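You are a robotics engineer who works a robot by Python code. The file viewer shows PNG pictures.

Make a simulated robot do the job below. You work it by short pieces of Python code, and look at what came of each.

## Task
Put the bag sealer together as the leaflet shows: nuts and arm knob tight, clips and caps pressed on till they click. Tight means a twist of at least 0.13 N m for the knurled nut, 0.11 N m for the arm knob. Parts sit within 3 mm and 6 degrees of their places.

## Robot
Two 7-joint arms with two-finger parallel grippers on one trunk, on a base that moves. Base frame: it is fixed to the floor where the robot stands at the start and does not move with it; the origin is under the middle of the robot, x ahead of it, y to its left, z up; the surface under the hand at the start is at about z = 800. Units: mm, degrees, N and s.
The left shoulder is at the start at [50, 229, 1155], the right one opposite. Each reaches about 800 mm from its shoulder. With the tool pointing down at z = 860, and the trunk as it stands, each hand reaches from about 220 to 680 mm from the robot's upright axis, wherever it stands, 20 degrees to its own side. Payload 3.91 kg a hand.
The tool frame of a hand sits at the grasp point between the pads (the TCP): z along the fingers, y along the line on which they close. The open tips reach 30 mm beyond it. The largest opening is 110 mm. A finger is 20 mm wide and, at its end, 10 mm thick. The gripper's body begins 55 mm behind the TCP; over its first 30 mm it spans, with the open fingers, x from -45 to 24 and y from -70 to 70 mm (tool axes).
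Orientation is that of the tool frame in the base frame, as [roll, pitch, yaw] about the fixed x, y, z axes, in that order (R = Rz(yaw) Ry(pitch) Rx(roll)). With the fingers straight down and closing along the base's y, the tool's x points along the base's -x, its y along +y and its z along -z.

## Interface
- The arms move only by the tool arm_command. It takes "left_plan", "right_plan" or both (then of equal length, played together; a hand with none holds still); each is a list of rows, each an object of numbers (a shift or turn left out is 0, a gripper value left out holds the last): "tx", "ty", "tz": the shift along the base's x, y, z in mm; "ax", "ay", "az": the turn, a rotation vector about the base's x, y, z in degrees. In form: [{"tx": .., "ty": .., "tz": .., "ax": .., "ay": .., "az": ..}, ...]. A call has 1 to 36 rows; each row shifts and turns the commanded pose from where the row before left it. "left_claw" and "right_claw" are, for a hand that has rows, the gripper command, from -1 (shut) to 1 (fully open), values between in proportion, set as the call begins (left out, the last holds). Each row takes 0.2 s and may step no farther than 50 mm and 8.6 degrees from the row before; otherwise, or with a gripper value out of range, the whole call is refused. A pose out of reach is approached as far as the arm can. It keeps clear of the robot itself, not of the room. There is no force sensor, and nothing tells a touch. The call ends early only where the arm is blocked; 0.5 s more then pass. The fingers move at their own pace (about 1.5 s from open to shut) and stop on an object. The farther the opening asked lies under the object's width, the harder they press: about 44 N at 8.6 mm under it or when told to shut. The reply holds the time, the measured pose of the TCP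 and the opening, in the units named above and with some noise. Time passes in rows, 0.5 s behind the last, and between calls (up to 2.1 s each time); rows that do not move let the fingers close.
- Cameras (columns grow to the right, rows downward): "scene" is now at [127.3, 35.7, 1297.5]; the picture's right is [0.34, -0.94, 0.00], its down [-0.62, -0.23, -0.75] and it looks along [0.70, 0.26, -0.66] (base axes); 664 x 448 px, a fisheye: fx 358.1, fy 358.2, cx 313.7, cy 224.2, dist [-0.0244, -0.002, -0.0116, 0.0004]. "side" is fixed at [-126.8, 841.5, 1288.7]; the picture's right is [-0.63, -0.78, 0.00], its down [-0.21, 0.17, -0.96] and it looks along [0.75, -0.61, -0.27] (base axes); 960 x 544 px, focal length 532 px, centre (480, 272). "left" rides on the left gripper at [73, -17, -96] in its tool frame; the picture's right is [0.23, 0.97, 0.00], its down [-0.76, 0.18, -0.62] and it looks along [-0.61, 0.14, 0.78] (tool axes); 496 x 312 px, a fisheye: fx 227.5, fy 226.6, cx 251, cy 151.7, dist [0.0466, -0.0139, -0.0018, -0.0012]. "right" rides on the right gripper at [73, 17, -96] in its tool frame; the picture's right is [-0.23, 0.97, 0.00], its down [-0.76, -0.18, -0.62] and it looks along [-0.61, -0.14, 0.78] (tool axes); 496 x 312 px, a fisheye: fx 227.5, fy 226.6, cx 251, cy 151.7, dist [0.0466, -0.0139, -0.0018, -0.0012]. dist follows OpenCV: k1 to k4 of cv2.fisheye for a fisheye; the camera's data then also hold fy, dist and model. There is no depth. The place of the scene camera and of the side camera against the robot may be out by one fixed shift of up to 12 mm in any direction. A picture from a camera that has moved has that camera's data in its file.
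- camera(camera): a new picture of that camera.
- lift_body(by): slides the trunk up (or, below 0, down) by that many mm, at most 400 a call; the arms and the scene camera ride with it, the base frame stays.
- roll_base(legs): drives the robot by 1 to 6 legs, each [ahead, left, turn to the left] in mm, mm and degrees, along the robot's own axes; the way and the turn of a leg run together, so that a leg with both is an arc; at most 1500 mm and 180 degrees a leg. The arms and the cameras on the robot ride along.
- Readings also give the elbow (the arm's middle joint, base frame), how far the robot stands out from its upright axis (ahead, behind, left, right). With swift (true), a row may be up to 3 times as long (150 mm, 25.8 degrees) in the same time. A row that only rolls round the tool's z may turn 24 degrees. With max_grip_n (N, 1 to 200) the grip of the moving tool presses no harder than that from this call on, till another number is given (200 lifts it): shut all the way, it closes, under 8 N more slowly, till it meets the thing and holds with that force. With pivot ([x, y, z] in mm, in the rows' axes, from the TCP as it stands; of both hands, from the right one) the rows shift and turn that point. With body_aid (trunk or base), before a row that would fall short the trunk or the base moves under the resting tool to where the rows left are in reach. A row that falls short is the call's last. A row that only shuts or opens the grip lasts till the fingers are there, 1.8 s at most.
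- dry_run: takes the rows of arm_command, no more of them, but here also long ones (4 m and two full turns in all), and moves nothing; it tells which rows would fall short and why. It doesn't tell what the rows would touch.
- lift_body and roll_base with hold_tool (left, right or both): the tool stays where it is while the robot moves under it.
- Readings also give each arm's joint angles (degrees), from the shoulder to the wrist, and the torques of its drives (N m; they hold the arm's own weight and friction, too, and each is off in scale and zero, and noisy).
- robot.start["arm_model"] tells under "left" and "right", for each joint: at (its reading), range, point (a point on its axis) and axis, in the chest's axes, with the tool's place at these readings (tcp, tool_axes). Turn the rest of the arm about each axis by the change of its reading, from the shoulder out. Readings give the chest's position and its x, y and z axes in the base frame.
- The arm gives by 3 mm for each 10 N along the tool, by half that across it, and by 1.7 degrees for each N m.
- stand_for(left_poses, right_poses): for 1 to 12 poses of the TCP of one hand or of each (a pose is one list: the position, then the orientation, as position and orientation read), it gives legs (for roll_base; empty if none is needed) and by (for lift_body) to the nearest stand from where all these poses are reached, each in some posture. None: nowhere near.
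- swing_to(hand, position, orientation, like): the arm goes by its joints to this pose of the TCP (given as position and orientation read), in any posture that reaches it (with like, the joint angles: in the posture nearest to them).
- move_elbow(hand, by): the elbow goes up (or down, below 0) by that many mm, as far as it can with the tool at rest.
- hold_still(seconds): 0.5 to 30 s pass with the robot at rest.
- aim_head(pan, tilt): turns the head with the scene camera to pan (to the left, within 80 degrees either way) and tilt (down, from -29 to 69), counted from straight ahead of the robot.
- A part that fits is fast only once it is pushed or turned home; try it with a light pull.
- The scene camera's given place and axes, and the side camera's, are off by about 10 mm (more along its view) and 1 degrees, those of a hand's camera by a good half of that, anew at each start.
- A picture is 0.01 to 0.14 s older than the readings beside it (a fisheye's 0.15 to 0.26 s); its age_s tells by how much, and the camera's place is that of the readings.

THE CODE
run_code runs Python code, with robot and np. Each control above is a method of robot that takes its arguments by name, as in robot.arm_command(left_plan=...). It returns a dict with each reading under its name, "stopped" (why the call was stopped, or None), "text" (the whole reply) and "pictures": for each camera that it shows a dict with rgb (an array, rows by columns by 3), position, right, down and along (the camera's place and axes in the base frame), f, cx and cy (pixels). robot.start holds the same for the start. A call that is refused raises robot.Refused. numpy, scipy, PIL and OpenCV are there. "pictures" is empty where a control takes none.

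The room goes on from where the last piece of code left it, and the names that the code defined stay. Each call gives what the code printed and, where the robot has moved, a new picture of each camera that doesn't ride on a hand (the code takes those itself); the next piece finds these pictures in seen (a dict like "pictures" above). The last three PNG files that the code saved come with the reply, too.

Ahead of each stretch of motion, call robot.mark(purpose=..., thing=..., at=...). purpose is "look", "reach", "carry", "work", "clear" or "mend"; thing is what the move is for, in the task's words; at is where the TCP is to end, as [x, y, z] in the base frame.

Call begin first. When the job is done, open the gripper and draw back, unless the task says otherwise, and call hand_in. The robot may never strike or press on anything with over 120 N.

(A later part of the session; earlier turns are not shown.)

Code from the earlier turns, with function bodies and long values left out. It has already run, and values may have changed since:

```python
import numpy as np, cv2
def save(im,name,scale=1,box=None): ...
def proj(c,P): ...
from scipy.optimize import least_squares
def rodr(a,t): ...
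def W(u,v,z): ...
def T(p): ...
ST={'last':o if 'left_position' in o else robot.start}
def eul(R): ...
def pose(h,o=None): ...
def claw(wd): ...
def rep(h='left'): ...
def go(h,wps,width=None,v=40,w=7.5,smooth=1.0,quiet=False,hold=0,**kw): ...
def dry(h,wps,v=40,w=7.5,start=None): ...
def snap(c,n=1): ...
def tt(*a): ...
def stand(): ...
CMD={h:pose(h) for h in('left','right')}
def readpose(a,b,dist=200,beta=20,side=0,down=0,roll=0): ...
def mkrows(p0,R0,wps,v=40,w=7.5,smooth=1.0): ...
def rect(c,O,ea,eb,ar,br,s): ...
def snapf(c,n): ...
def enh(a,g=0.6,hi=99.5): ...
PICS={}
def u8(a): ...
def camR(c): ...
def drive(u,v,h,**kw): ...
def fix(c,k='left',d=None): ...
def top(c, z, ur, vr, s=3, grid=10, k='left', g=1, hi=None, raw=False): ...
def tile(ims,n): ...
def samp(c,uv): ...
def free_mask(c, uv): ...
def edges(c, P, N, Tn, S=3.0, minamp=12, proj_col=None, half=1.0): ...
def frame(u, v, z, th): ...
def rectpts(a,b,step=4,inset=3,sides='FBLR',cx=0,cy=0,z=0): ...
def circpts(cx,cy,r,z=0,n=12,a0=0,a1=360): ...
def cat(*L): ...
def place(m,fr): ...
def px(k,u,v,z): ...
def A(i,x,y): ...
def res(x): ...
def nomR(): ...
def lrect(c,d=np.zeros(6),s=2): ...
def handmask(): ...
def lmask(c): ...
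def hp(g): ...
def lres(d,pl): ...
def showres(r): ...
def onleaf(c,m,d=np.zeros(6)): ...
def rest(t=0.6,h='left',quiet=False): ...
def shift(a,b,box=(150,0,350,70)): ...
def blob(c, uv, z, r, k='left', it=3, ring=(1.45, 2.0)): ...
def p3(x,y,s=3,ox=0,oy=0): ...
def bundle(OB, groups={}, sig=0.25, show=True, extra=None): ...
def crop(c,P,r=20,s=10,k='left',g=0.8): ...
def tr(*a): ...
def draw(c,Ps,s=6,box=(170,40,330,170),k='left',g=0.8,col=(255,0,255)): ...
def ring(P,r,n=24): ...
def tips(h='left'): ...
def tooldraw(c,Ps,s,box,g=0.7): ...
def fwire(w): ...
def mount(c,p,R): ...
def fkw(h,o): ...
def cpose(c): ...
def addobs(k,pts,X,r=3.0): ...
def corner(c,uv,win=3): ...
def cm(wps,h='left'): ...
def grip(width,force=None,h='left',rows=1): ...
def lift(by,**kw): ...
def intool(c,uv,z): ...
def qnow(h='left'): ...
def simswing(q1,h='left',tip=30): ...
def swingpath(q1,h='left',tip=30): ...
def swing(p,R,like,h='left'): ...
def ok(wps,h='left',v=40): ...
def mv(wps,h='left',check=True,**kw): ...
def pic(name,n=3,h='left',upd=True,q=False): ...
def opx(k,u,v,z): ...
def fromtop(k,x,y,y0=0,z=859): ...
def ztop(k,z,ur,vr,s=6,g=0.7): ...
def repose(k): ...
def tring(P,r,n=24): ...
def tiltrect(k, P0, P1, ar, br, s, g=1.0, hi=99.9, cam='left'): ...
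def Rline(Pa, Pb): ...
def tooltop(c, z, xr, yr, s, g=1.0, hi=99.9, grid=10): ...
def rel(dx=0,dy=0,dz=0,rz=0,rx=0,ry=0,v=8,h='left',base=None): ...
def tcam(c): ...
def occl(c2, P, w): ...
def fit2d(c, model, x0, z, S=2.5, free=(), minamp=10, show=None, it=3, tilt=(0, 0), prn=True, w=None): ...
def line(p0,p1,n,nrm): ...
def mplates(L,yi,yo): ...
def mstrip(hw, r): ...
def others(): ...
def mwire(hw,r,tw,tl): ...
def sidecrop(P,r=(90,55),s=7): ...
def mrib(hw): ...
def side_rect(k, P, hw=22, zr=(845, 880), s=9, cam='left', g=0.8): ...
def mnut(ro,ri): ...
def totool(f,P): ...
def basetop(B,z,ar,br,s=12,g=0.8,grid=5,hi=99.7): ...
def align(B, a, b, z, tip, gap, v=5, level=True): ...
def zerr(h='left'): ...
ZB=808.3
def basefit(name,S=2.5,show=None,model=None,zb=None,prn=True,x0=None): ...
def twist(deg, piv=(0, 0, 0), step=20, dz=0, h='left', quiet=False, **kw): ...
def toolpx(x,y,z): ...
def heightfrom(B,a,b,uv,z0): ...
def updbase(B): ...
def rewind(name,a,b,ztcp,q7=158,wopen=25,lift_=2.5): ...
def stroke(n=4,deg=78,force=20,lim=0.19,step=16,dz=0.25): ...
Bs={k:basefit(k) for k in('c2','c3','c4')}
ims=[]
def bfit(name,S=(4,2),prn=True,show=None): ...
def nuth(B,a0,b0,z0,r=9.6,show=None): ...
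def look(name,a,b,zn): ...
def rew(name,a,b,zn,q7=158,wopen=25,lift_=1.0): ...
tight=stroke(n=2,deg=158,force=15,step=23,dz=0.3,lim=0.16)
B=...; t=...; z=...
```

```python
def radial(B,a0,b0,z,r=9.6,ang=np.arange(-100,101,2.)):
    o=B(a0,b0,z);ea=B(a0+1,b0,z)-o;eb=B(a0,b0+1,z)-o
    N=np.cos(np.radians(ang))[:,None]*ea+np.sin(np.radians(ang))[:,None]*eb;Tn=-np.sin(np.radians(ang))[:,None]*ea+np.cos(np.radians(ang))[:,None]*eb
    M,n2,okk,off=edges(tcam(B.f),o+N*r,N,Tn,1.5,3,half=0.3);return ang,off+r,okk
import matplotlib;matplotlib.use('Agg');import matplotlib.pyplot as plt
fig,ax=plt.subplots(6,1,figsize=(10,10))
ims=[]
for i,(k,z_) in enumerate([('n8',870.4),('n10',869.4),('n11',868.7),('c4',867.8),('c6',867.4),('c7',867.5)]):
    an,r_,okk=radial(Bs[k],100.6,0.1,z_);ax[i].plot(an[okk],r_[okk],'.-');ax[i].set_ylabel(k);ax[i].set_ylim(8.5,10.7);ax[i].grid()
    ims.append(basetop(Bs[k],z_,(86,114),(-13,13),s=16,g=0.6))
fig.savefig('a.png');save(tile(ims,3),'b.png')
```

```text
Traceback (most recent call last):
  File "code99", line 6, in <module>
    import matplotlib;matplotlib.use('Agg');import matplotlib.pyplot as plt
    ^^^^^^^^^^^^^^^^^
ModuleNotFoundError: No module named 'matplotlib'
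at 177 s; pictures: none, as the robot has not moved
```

```python
ims=[]
for i,(k,z_) in enumerate([('n8',870.4),('n10',869.4),('n11',868.7),('c4',867.8),('c6',867.4),('c7',867.5)]):
    an,r_,okk=radial(Bs[k],100.6,0.1,z_,ang=np.arange(-80,81,2.))
    out=[]
    for m in(8,10,12,14,16):
        a_=np.radians(an[okk]);X=np.c_[np.ones(len(a_)),np.cos(a_),np.sin(a_),np.cos(2*a_),np.cos(m*a_),np.sin(m*a_)]
        co=np.linalg.lstsq(X,r_[okk],rcond=None)[0];out.append((m,round(np.hypot(*co[4:]),2),round(np.degrees(np.arctan2(co[5],co[4]))/m,1)))
    print(k,okk.sum(),[tuple(map(float,o)) for o in out])
    im=basetop(Bs[k],z_,(84,116),(-14,14),s=16,g=0.6);cv2.putText(im,k,(450,440),0,0.6,(255,0,0),2);ims.append(im)
save(tile(ims,3),'b.png')
```

```text
n8 81 [(8.0, 0.03, 14.7), (10.0, 0.07, -12.9), (12.0, 0.06, 6.5), (14.0, 0.11, 8.0), (16.0, 0.01, 0.6)]
n10 81 [(8.0, 0.11, -10.7), (10.0, 0.05, -3.9), (12.0, 0.04, 13.8), (14.0, 0.14, 10.5), (16.0, 0.04, 0.1)]
n11 76 [(8.0, 0.21, -4.1), (10.0, 0.13, -1.4), (12.0, 0.12, -4.2), (14.0, 0.08, 8.2), (16.0, 0.06, 3.0)]
c4 78 [(8.0, 0.07, 10.9), (10.0, 0.04, -4.5), (12.0, 0.06, 12.4), (14.0, 0.06, 11.4), (16.0, 0.05, -9.0)]
c6 75 [(8.0, 0.19, -20.5), (10.0, 0.14, 9.4), (12.0, 0.2, -5.0), (14.0, 0.03, -5.8), (16.0, 0.14, 2.9)]
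c7 81 [(8.0, 0.11, -13.7), (10.0, 0.02, -3.9), (12.0, 0.06, 4.3), (14.0, 0.13, 8.9), (16.0, 0.02, 9.4)]
at 177 s; pictures: b.png
```

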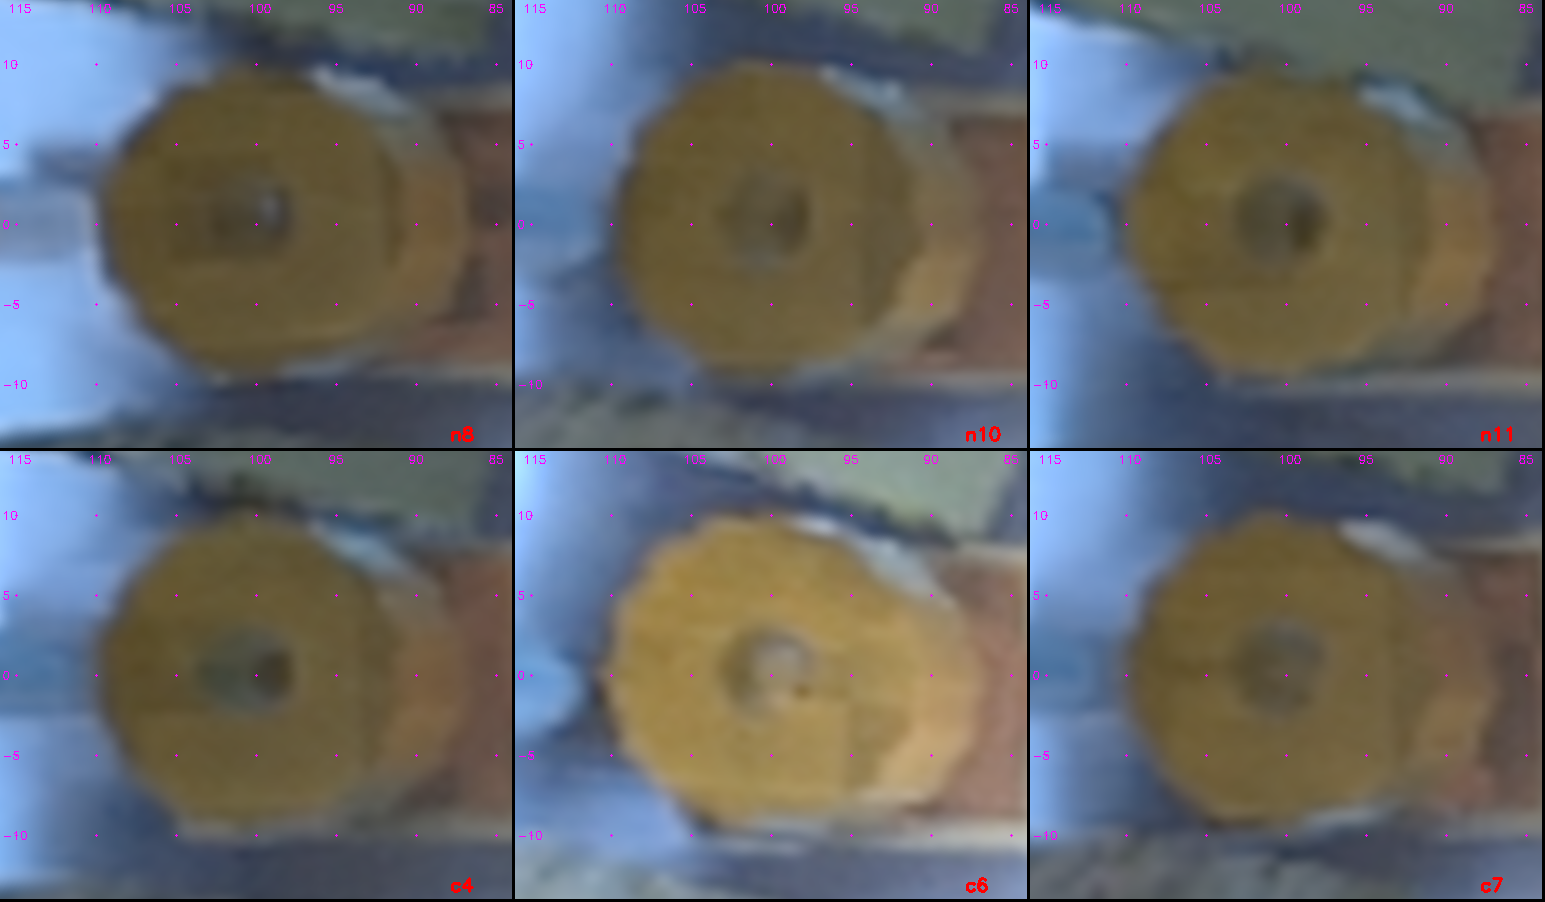

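```python
go('left',[rel(t[0],t[1],5.5)],quiet=True)
go('left',[],width=0,hold=1,max_grip_n=25)
twist(15,step=8)
r_=[robot.camera(camera='left').get('left_joint torques') for _ in range(3)];print(r_)
twist(15,step=8)
```

```text
t=178.1 uvz=[604.4 -44.1 888.5] err=[-0.1  1.5  0.7] rerr=[-0.03, 0.09, 0.05] yaw=-104.10 w=18.0 q=[57.4, 57.9, -61.0, 110.8, 74.4, -96.4, 156.6] elb=[ 535.9  247.6 1048.3] tq=[10.46, 3.14, 4.72, 2.85, 0.77, -0.12, -0.03] stop=None
twist 15: t=179.4 J7=141.9 tq567=[0.36, -0.1, -0.12] err=[-0.2  1.1  0.8] z=888.6 yawerr=0.35 w=18.7
[None, None, None]
twist 15: t=180.3 J7=126.8 tq567=[-0.13, 0.12, -0.03] err=[-0.7  0.9  0.2] z=888.0 yawerr=0.35 w=18.9
at 180 s; pictures: scene, side
```

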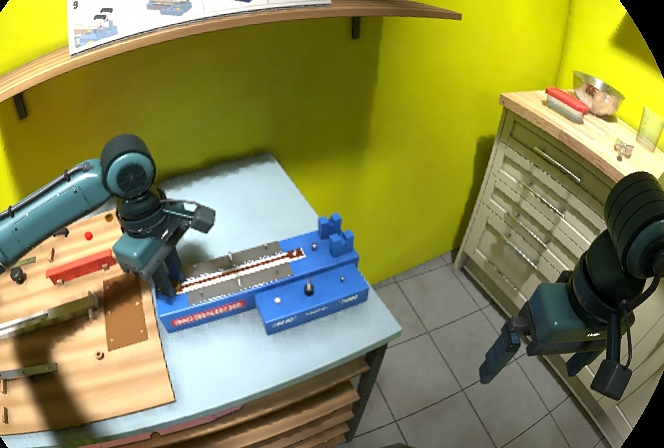

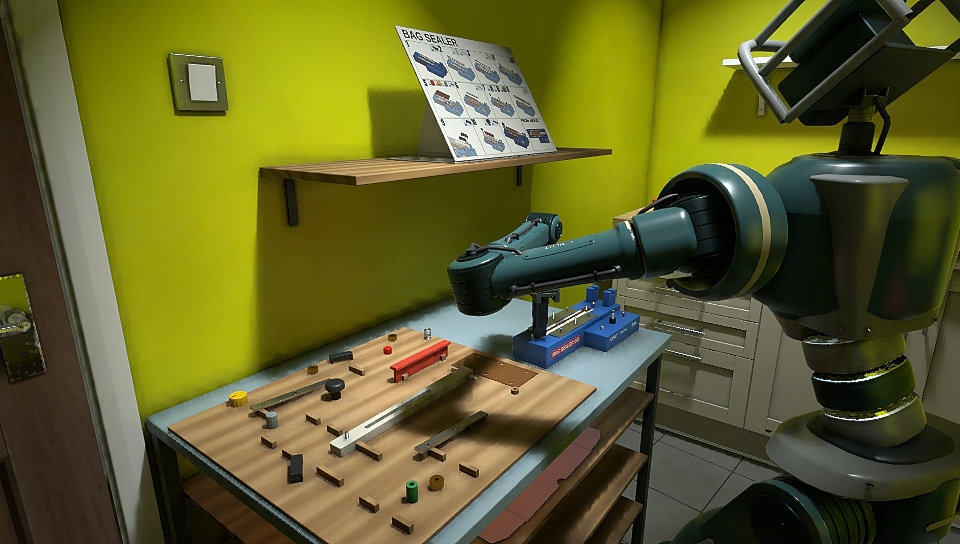

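```python
o=rest(0.5)
f=pic('c8',upd=False);B=bfit('c8');print(nuth(B,100.6,0.1,867.4),B(100.6,0.1,867.4))
save(tile([tooltop(f,21,(-25,25),(-25,25),12,g=0.7,grid=5),tooltop(f,30,(-25,25),(-25,25),12,g=0.7,grid=5)],2),'a.png')
print(o['text'])
```

```text
t=180.8 uvz=[603.8 -44.7 888. ] err=[-0.7  0.9  0.2] rerr=[-0.24, 0.26, 0.15] yaw=-134.00 w=18.9 q=[58.4, 58.1, -62.1, 110.7, 74.9, -95.9, 126.8] elb=[ 535.6  244.4 1051.4] tq=[11.48, 5.15, 5.98, 1.83, 0.06, 0.14, -0.06] stop=None
[c8] uvz=[604.52, -45.07, 888.82] yaw=-133.87 lean(u,v)=[0.21, 0.09] off=[0.  0.5 1. ] cam-read=[1.2 0.2 1.4]
  [c8] base centre [599.94, -145.81, 855.2] turn vs table 2.27
fit [75.98, -66.44, 138.49] +- [0.06, 0.05, 0.06] n 65 med px 0.19
  [c8] base centre [599.88, -145.83, 855.2] turn vs table 2.36
(np.float64(867.6330440798789), array([-0.1, -0.5,  0. ])) [ 0.5  0.1 21.4]
time: 180.8
left_position: [597.5, 97.5, 888.0]
left_orientation: [-179.9, 0.0, -120.5]
left_width: 18.9
left_joint angles: [58.4, 58.1, -62.1, 110.7, 74.9, -95.9, 126.8]
left_joint torques: [11.48, 5.15, 5.98, 1.83, 0.06, 0.14, -0.06]
left_elbow: [463.7, 362.7, 1051.4]
right_position: [315.7, -306.6, 967.0]
right_orientation: [-180.0, 0.0, 160.6]
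right_width: 110.2
right_joint angles: [95.9, 61.2, -91.9, 140.7, -85.7, 89.9, -100.5]
right_joint torques: [10.03, -0.77, 5.28, 0.59, 0.03, 0.23, -0.13]
right_elbow: [148.9, -554.2, 1153.5]
trunk travel left (down, up): [-360.0, 143.0]
robot x, y, heading: [107.6, -20.1, -19.3]
stands out: [482.0, 295.0, 554.0, 549.0]
chest position: [108.6, -19.7, 1138.6]
chest axes: [[0.9429, -0.3329, -0.0001], [0.3329, 0.9429, -0.0001], [0.0002, 0.0, 1.0]]
head pan, tilt: [8.1, 42.1]
at 181 s; pictures: scene, side, a.png
```

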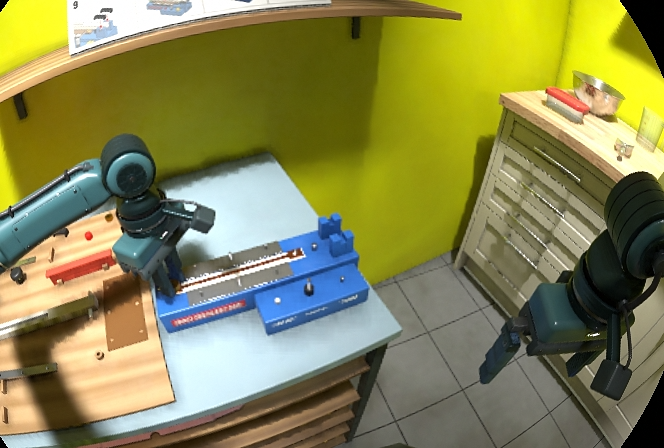

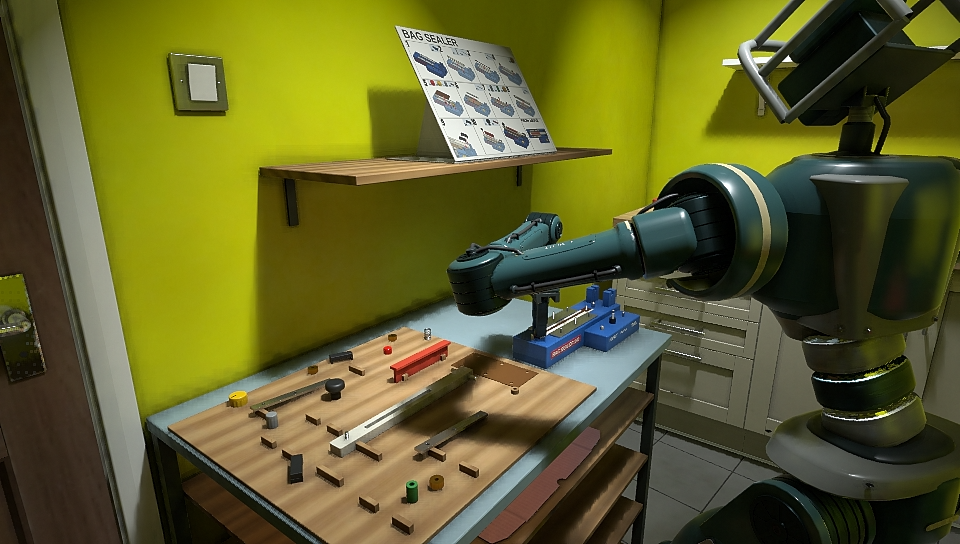

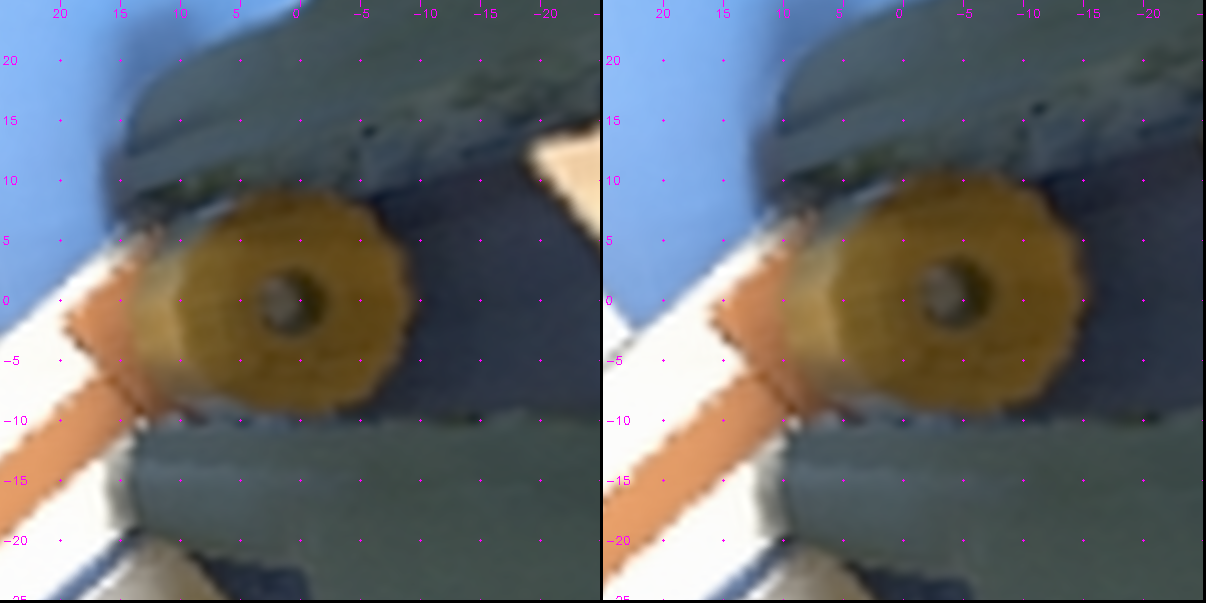

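```python
for k in('n1','n2','n3','n4'):
    f=PICS[k];p,R=cpose(f);x=T(R[:,0]);print(k,f['o']['time'],T(p),round(np.degrees(np.arctan2(x[1],x[0])),1),f['w'])
save(tile([cv2.resize(enh(PICS[k]['rgb'][40:170,170:320],0.7),None,fx=5,fy=5,interpolation=cv2.INTER_CUBIC) for k in('n2','n3','n4','c8')],2),'a.png')
```

```text
n1 100.3 [472.5 319.4 864.6] -98.1 33.9
n2 103.7 [469.3 321.2 877.8] -98.1 18.8
n3 107.2 [602.1 -45.7 911.4] -104.9 18.8
n4 108.3 [599.6 -42.8 906.9] -105.1 18.8
at 181 s; pictures: a.png
```

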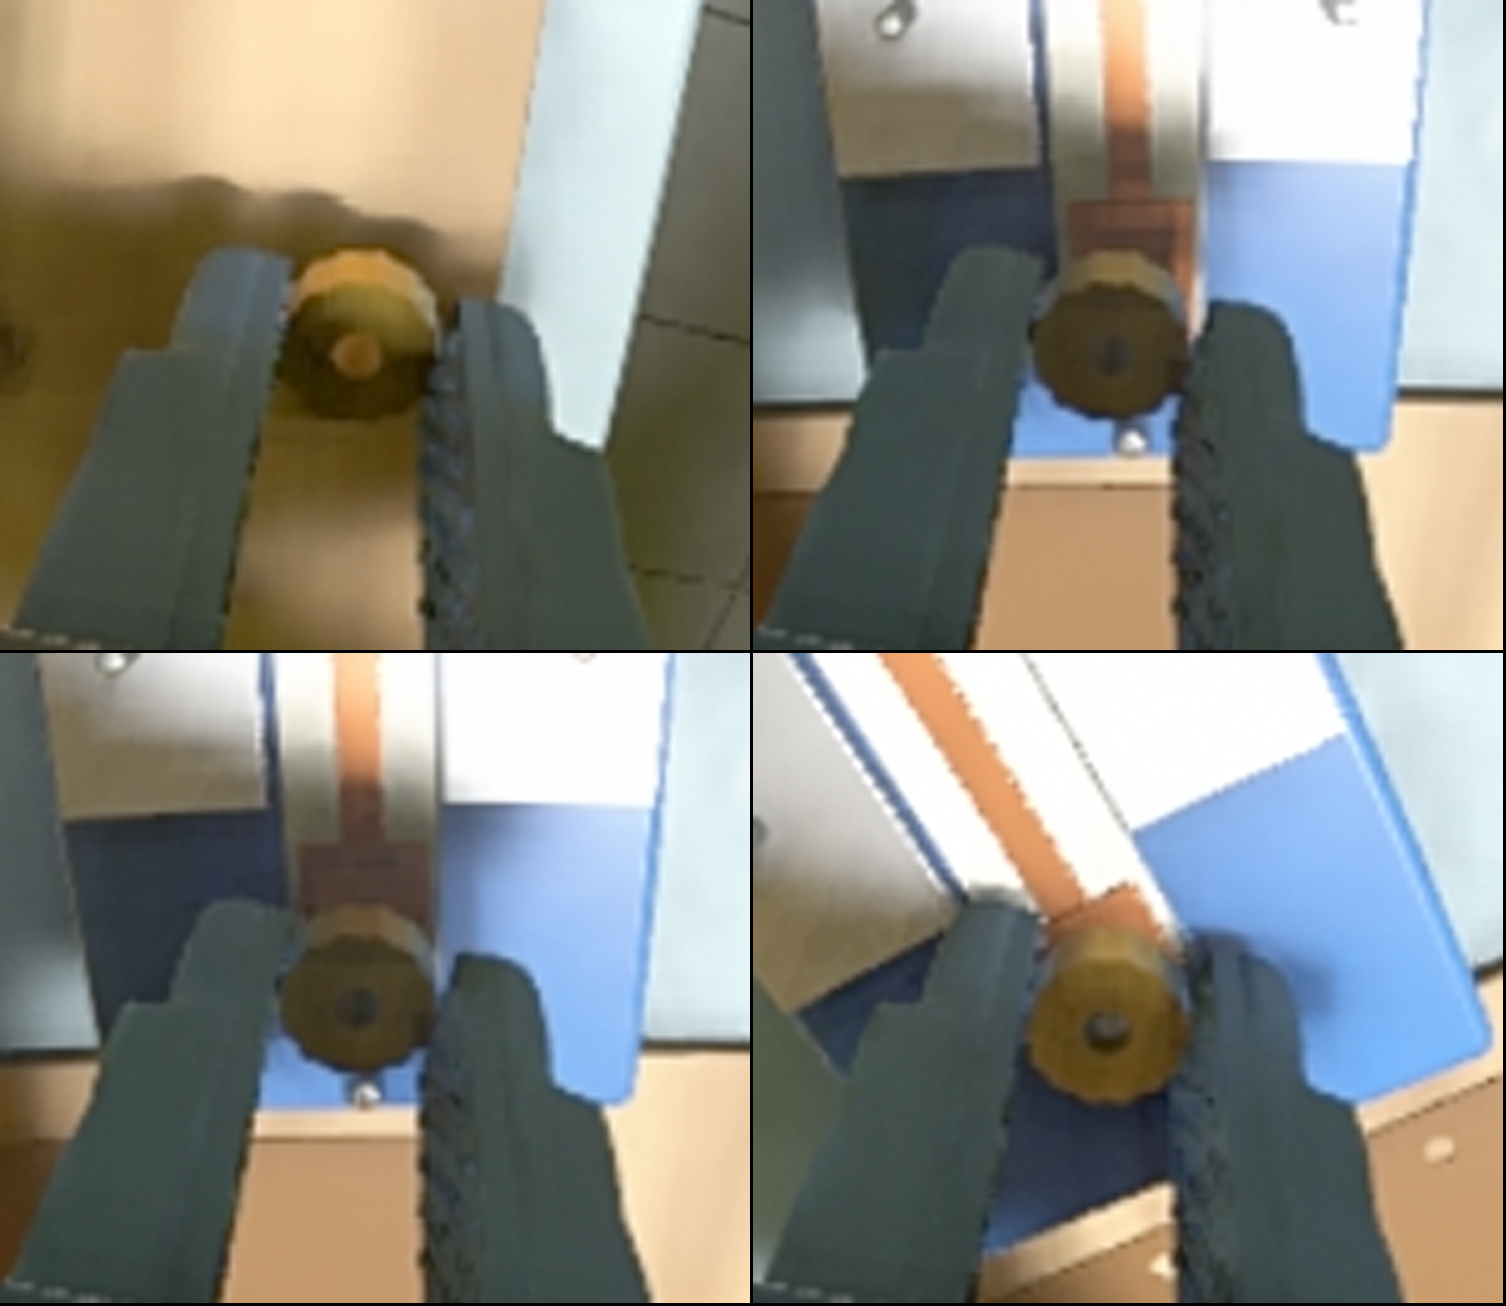

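```python
def outline(f,x0,y0,z,r=9.5,ang=np.arange(110,251,2.)):
    N=np.c_[np.cos(np.radians(ang)),np.sin(np.radians(ang)),0*ang];Tn=np.c_[-N[:,1],N[:,0],0*ang]
    M,n2,okk,off=edges(tcam(f),np.array([x0,y0,z])+N*r,N,Tn,1.5,3,half=0.3);out=[]
    for m in(10,12,14,16):
        a_=np.radians(ang[okk]);X=np.c_[np.ones(len(a_)),np.cos(a_),np.sin(a_),np.cos(2*a_),np.cos(m*a_),np.sin(m*a_)]
        co=np.linalg.lstsq(X,off[okk],rcond=None)[0];out.append((m,round(float(np.hypot(*co[4:])),2),round(float(np.degrees(np.arctan2(co[5],co[4]))/m),1)))
    return out
print('c8',outline(PICS['c8'],0.5,0,21.3))
go('left',[],width=0,hold=2,max_grip_n=40)
f=pic('c9',upd=False,q=True,n=5);print('c9',outline(f,0.5,0,21.3))
twist(4);twist(4);twist(4);rest(0.5)
f=pic('c10',upd=False,q=True,n=5);print('c10',outline(f,0.5,0,21.3))
save(tile([tooltop(PICS[k],21.3,(-15,20),(-15,15),15,g=0.7,grid=5) for k in('c8','c9','c10')],3),'a.png')
```

```text
c8 [(10, 0.04, 15.7), (12, 0.04, 1.2), (14, 0.22, 1.8), (16, 0.1, 0.3)]
t=181.3 uvz=[603.8 -44.7 888. ] err=[-0.7  0.9  0.2] rerr=[-0.24, 0.26, 0.15] yaw=-134.00 w=18.4 q=[58.4, 58.1, -62.1, 110.7, 74.9, -95.9, 126.7] elb=[ 535.6  244.4 1051.4] tq=[11.89, 4.2, 5.97, 1.59, 0.08, -0.22, -0.05] stop=None
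c9 [(10, 0.03, 14.8), (12, 0.05, 2.5), (14, 0.21, 1.5), (16, 0.1, 0.0)]
twist 4: t=181.9 J7=122.9 tq567=[0.07, 0.02, -0.1] err=[-0.6  1.   0.3] z=888.1 yawerr=0.35 w=18.3
twist 4: t=182.3 J7=118.7 tq567=[0.05, 0.11, -0.03] err=[-0.6  1.1  0.4] z=888.2 yawerr=0.25 w=18.1
twist 4: t=182.9 J7=114.5 tq567=[0.14, 0.38, 0.03] err=[-0.6  1.1  0.5] z=888.3 yawerr=-0.15 w=17.8
t=183.4 uvz=[603.9 -44.6 888.3] err=[-0.6  1.   0.5] rerr=[-0.03, 0.31, -0.25] yaw=-146.40 w=17.8 q=[58.8, 58.1, -62.6, 110.6, 75.1, -95.9, 114.5] elb=[ 538.4  245.  1053.7] tq=[12.11, 2.51, 5.96, 2.1, 0.48, 0.5, 0.09] stop=None
c10 [(10, 0.01, -12.3), (12, 0.12, -4.3), (14, 0.12, -12.7), (16, 0.09, -9.6)]
at 183 s; pictures: scene, side, a.png
```

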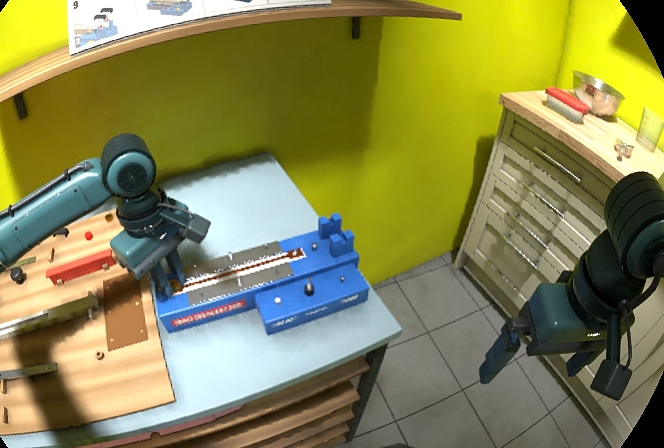

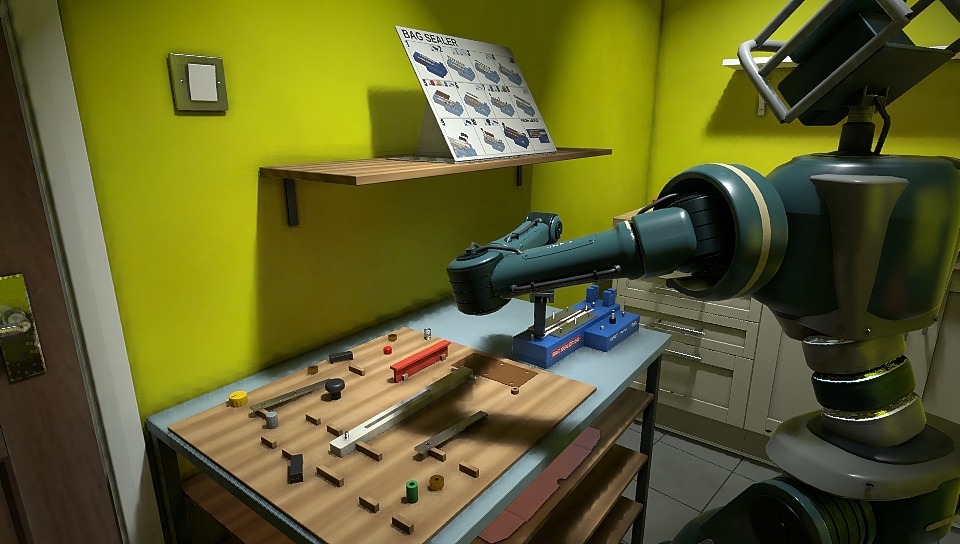

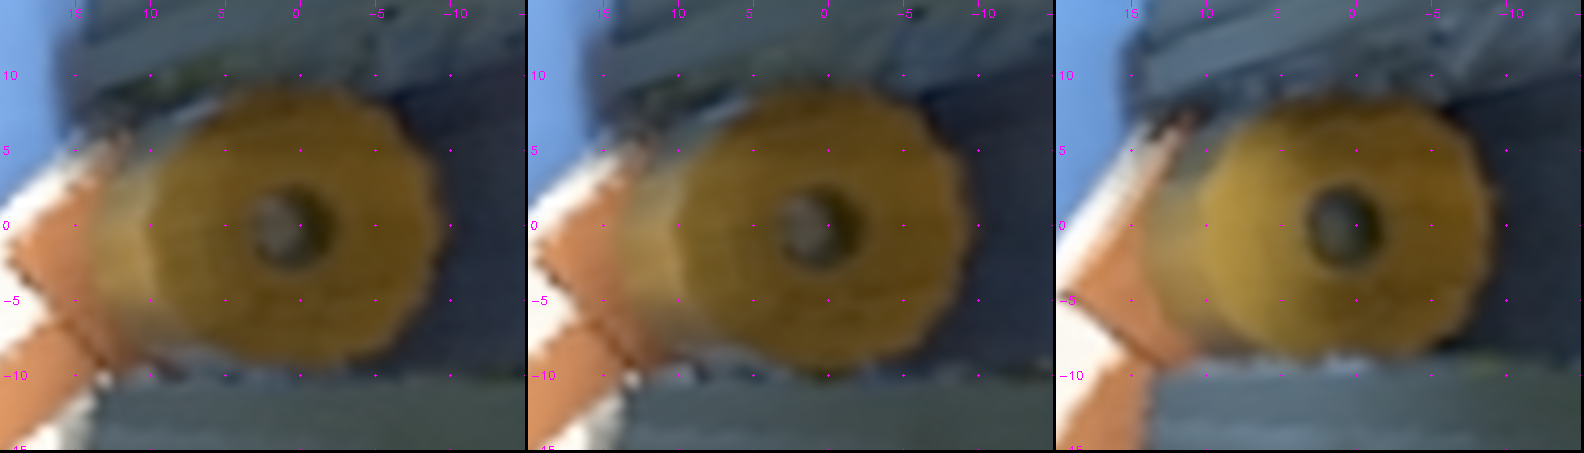

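```python
def cylfit(f,x0,y0,zt,r=9.6,h=9,zb=None,show=None):
    c2=tcam(f);x=np.array([x0,y0,r,zt,h],float)
    def put(x):
        top_=cat(circpts(x[0],x[1],x[2],z=x[3],n=20,a0=120,a1=240),circpts(x[0],x[1],x[2],z=x[3],n=12,a0=-55,a1=30),circpts(x[0],x[1],2.9,z=x[3],n=10))
        return cat(top_,circpts(x[0],x[1],x[2],z=x[3]+x[4],n=14,a0=-55,a1=30))
    for it in range(3):
        P,N,Tn=put(x);M,n2,okk,off=edges(c2,P,N,Tn,1.5 if it==0 else 1.0,4)
        s=least_squares(lambda y:np.r_[((proj(c2,put(y)[0])-M)*n2).sum(1)[okk]/0.2,((y[3]+y[4]-zb) if zb else (y[3]-zt))/0.1],x,loss='cauchy');x=s.x
    if show is not None: show.append(put(x)[0])
    return x.round(2),okk.sum()
sh=[]
for k in('n2','n3','n4'): print(k,cylfit(PICS[k],0,0,21.5,show=sh))
print('c9',cylfit(PICS['c9'],0.5,0,21.3,show=sh))
f=PICS['n1'];p,R=cpose(f);t=R.T@(W(469.3,321.2,ZB)-p);print(t)
print('n1',cylfit(f,t[0],t[1],t[2]-9,zb=t[2],show=sh))
save(tile([tooldraw(PICS[k],s_,10,(215,70,270,135)) for k,s_ in zip(('n2','n3','n4','c9','n1'),sh)],3),'a.png')
```

```text
n2 (array([-0.7,  0.2,  9.9, 21.5,  8.4]), np.int64(29))
n3 (array([-0.6,  0.1, 10.2, 21.5,  7.5]), np.int64(30))
n4 (array([-0.4,  0.1, 10. , 21.5,  7.6]), np.int64(33))
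c9 (array([ 0.4, -0.3,  9.6, 21.3, 11.7]), np.int64(50))
[-1.3  3.3 56.3]
n1 (array([-1.2,  2.9, 10. , 47.4,  9. ]), np.int64(53))
at 183 s; pictures: a.png
```

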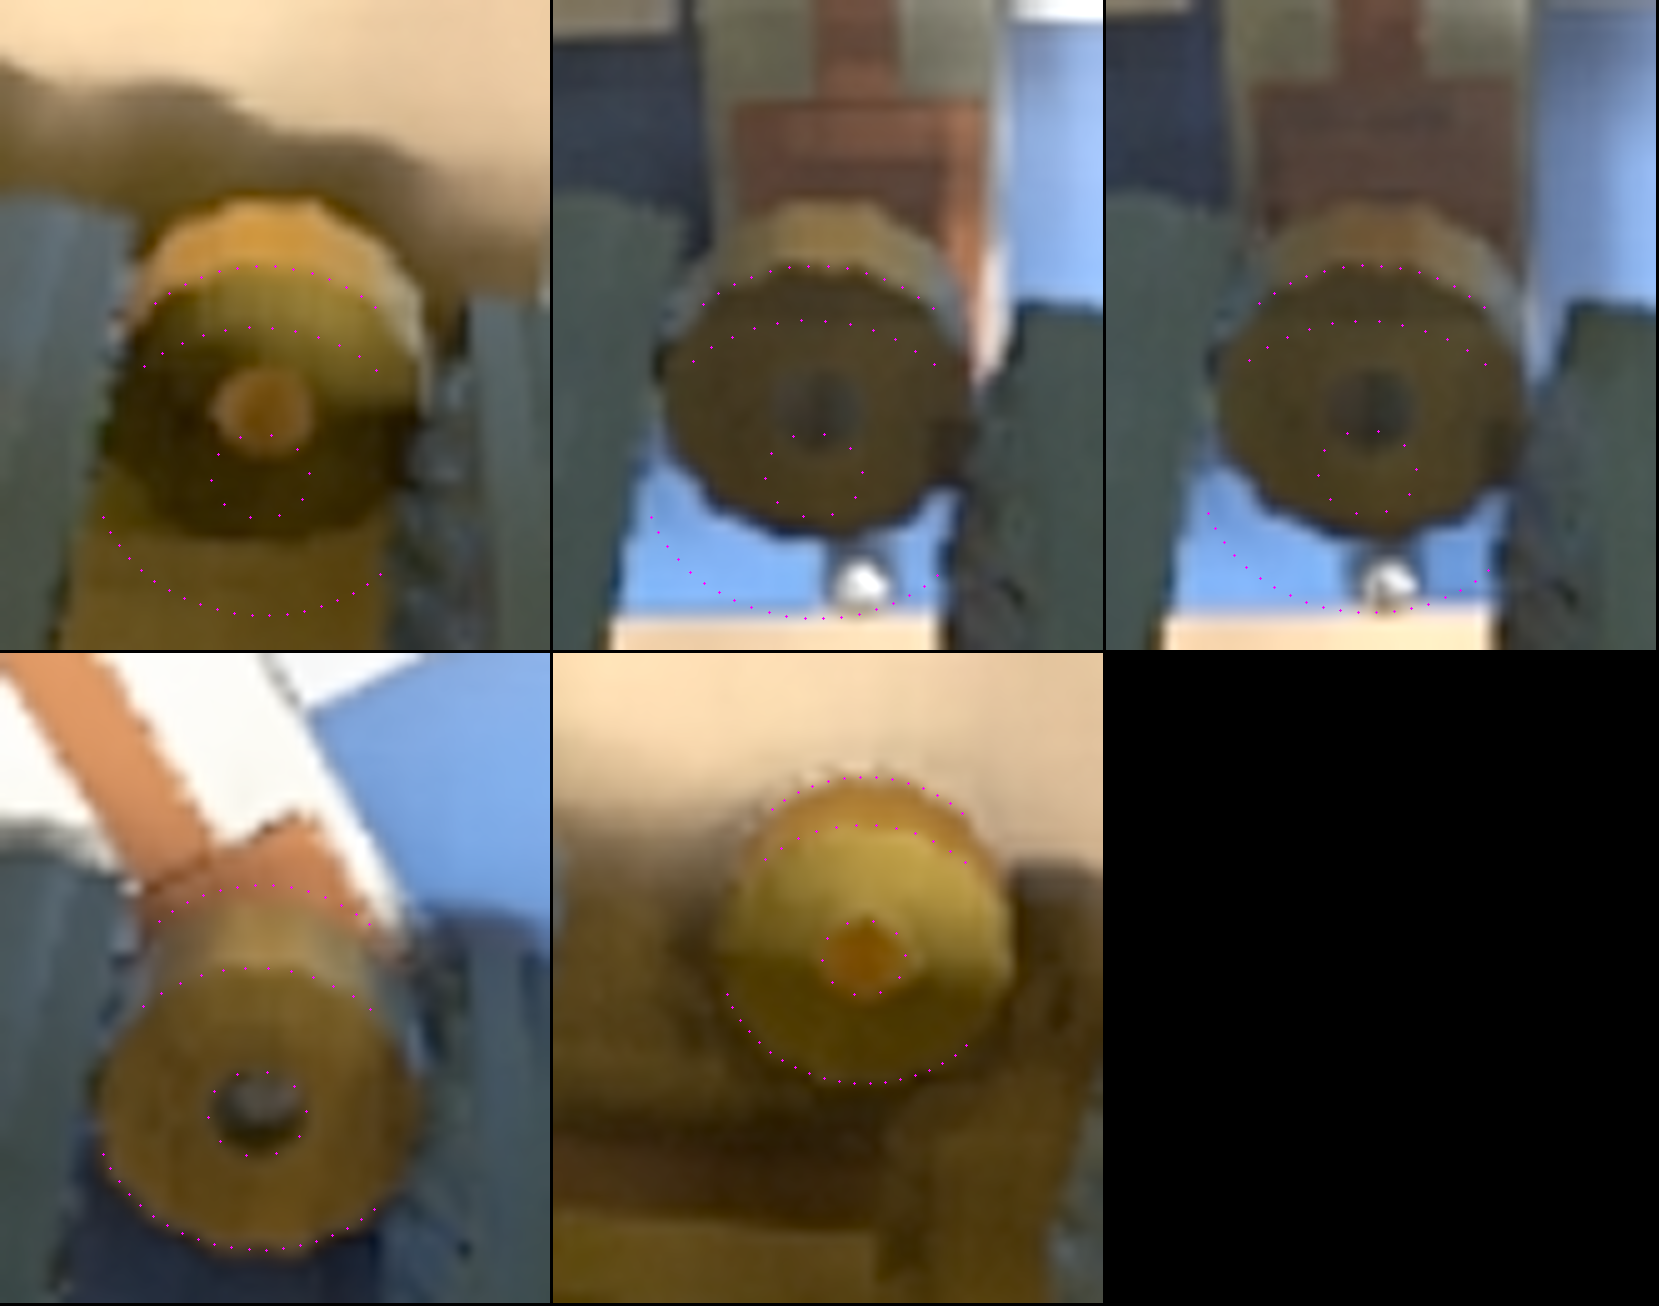

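```python
B10=bfit('c10')
ims=[]
for k in('c2','c3','c4','c8','c10','n6'):
    im=basetop(Bs[k],855.2,(72,122),(-22,22),s=11,g=0.7);cv2.putText(im,k,(490,470),0,0.6,(255,0,0),2);ims.append(im)
save(tile(ims,3),'a.png')
```

```text
[c10] base centre [599.58, -146.05, 855.2] turn vs table 3.04
fit [60.14, -81.4, 126.74] +- [0.04, 0.05, 0.04] n 71 med px 0.13
  [c10] base centre [599.56, -146.07, 855.2] turn vs table 3.07
at 183 s; pictures: a.png
```

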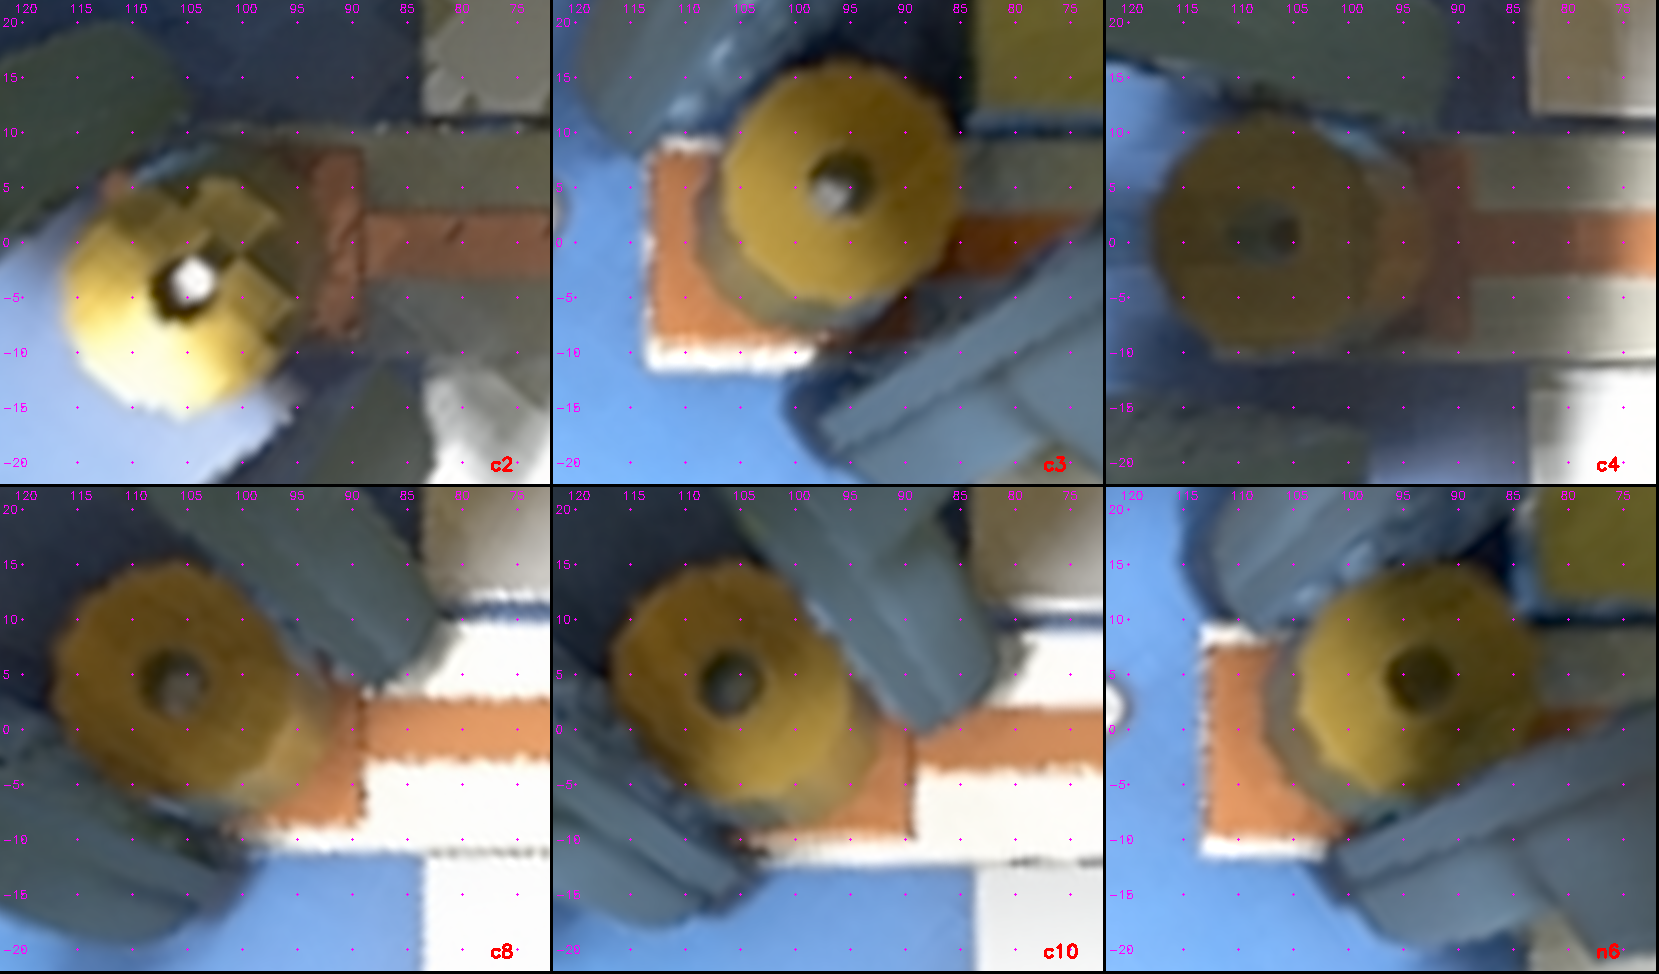

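```python
sd_=snap('side',8)
ims=[cv2.resize(enh(sd_['rgb'][460:505,395:455],0.8),None,fx=12,fy=12,interpolation=cv2.INTER_CUBIC)]
vis=[]
for k,f in PICS.items():
    c=fix(f);P=W(500,394,813);uv=proj(c,P)[0];d=P-c['position']
    if 10<uv[0]<486 and 10<uv[1]<143+(uv[0]-60)*0.17 and d@c['along']>0: vis.append((k,uv.round().tolist(),round(np.linalg.norm(d)),round(np.degrees(np.arctan2(-d[2],np.hypot(d[0],d[1]))))))
print(vis)
save(ims[0],'a.png')
```

```text
[('L0', [353.0, 108.0], 432, 54), ('f2', [477.0, 84.0], 347, 35), ('f6', [456.0, 74.0], 368, 40), ('s1', [143.0, 27.0], 252, 64), ('s2', [105.0, 61.0], 181, 55), ('n2', [204.0, 158.0], 215, 48)]
at 183 s; pictures: a.png
```

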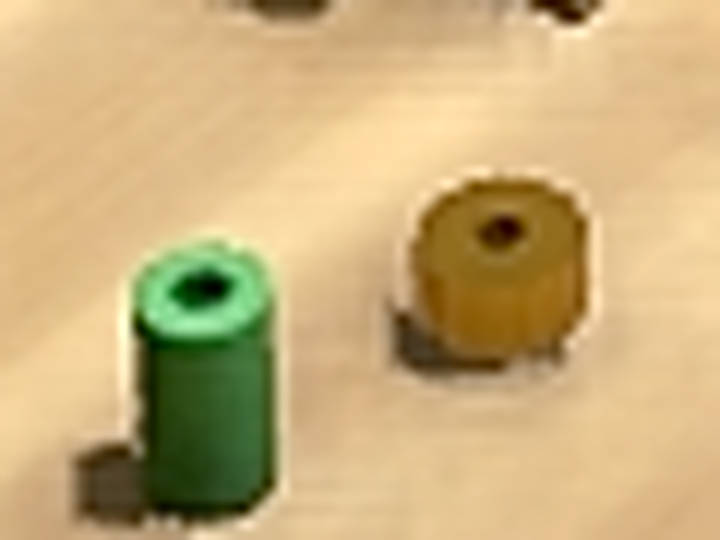

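```python
ims=[]
for k in('s1','s2','n2','f2','f6','L0'):
    im=top(PICS[k],818.3,(480,530),(375,450),8,10,g=0.8,hi=99.5);cv2.putText(im,k,(500,390),0,0.6,(255,0,0),2);ims.append(im)
    print(k,T(fix(PICS[k])['position']))
save(tile(ims,3),'a.png')
ims=[]
for k in('s1','s2','n1','f2','f6','L0'):
    im=top(PICS[k],818.3,(445,495),(285,360),8,10,g=0.8,hi=99.5);cv2.putText(im,k,(500,390),0,0.6,(255,0,0),2);ims.append(im)
print(T(fix(PICS['n1'])['position']))
save(tile(ims,3),'b.png')
```

```text
s1 [ 599.3  443.6 1039.2]
s2 [592.8 439.6 961.8]
n2 [470.5 253.9 973.5]
f2 [ 493.5  109.3 1010.5]
f6 [ 490.9  111.2 1048.8]
L0 [ 324.1  208.6 1161.2]
[473.7 252.2 960.3]
at 183 s; pictures: a.png, b.png
```

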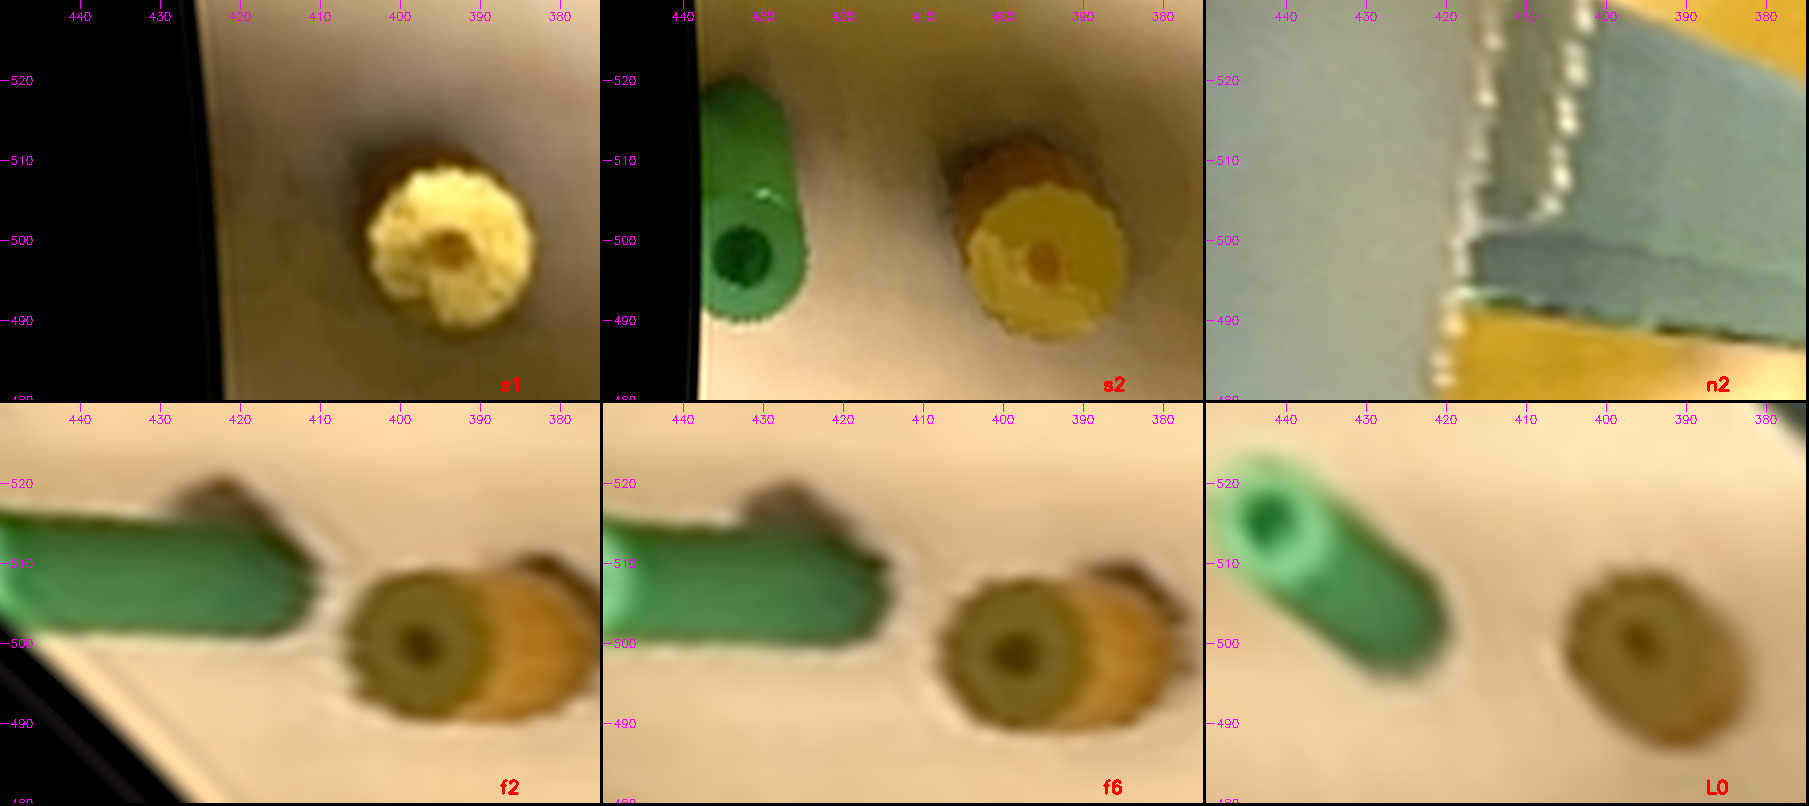

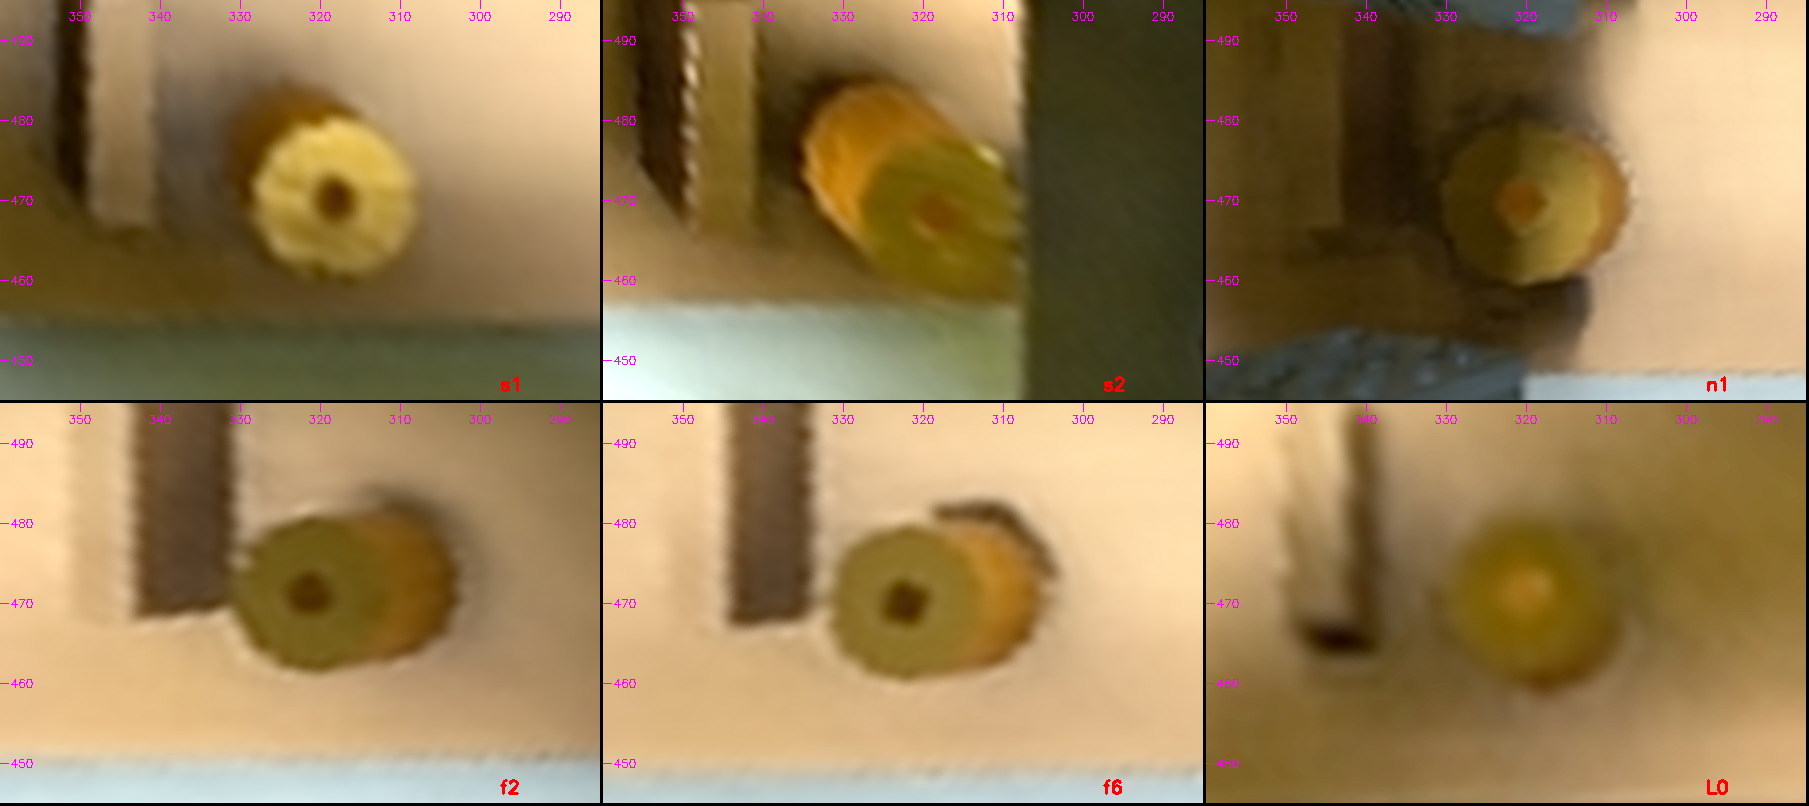

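```python
go('left',[],width=25,hold=1,quiet=True)
twist(-45,step=23,quiet=True)
go('left',[],width=0,hold=1,max_grip_n=40,quiet=True)
print(ST['last']['left_width'])
twist(42,step=21)
go('left',[],width=34,hold=1,quiet=True)
f=pic('c11',upd=False,q=True);updbase(Bs['c7']);B=bfit('c11');print(nuth(B,100.6,0.1,867.4),B(100.6,0.1,867.4))
```

```text
17.8
twist 42: t=187.4 J7=118.1 tq567=[0.04, 0.1, -0.23] err=[-0.9  0.7  0.1] z=887.9 yawerr=0.65 w=18.4
  [c11] base centre [599.2, -146.85, 855.2] turn vs table 2.84
fit [64.97, -77.51, 129.57] +- [0.06, 0.04, 0.06] n 56 med px 0.15
  [c11] base centre [599.13, -146.74, 855.2] turn vs table 2.51
(np.float64(867.7982117093736), array([-0. , -0.3, -0. ])) [ 0.8 -0.  21.8]
at 189 s; pictures: scene, side
```

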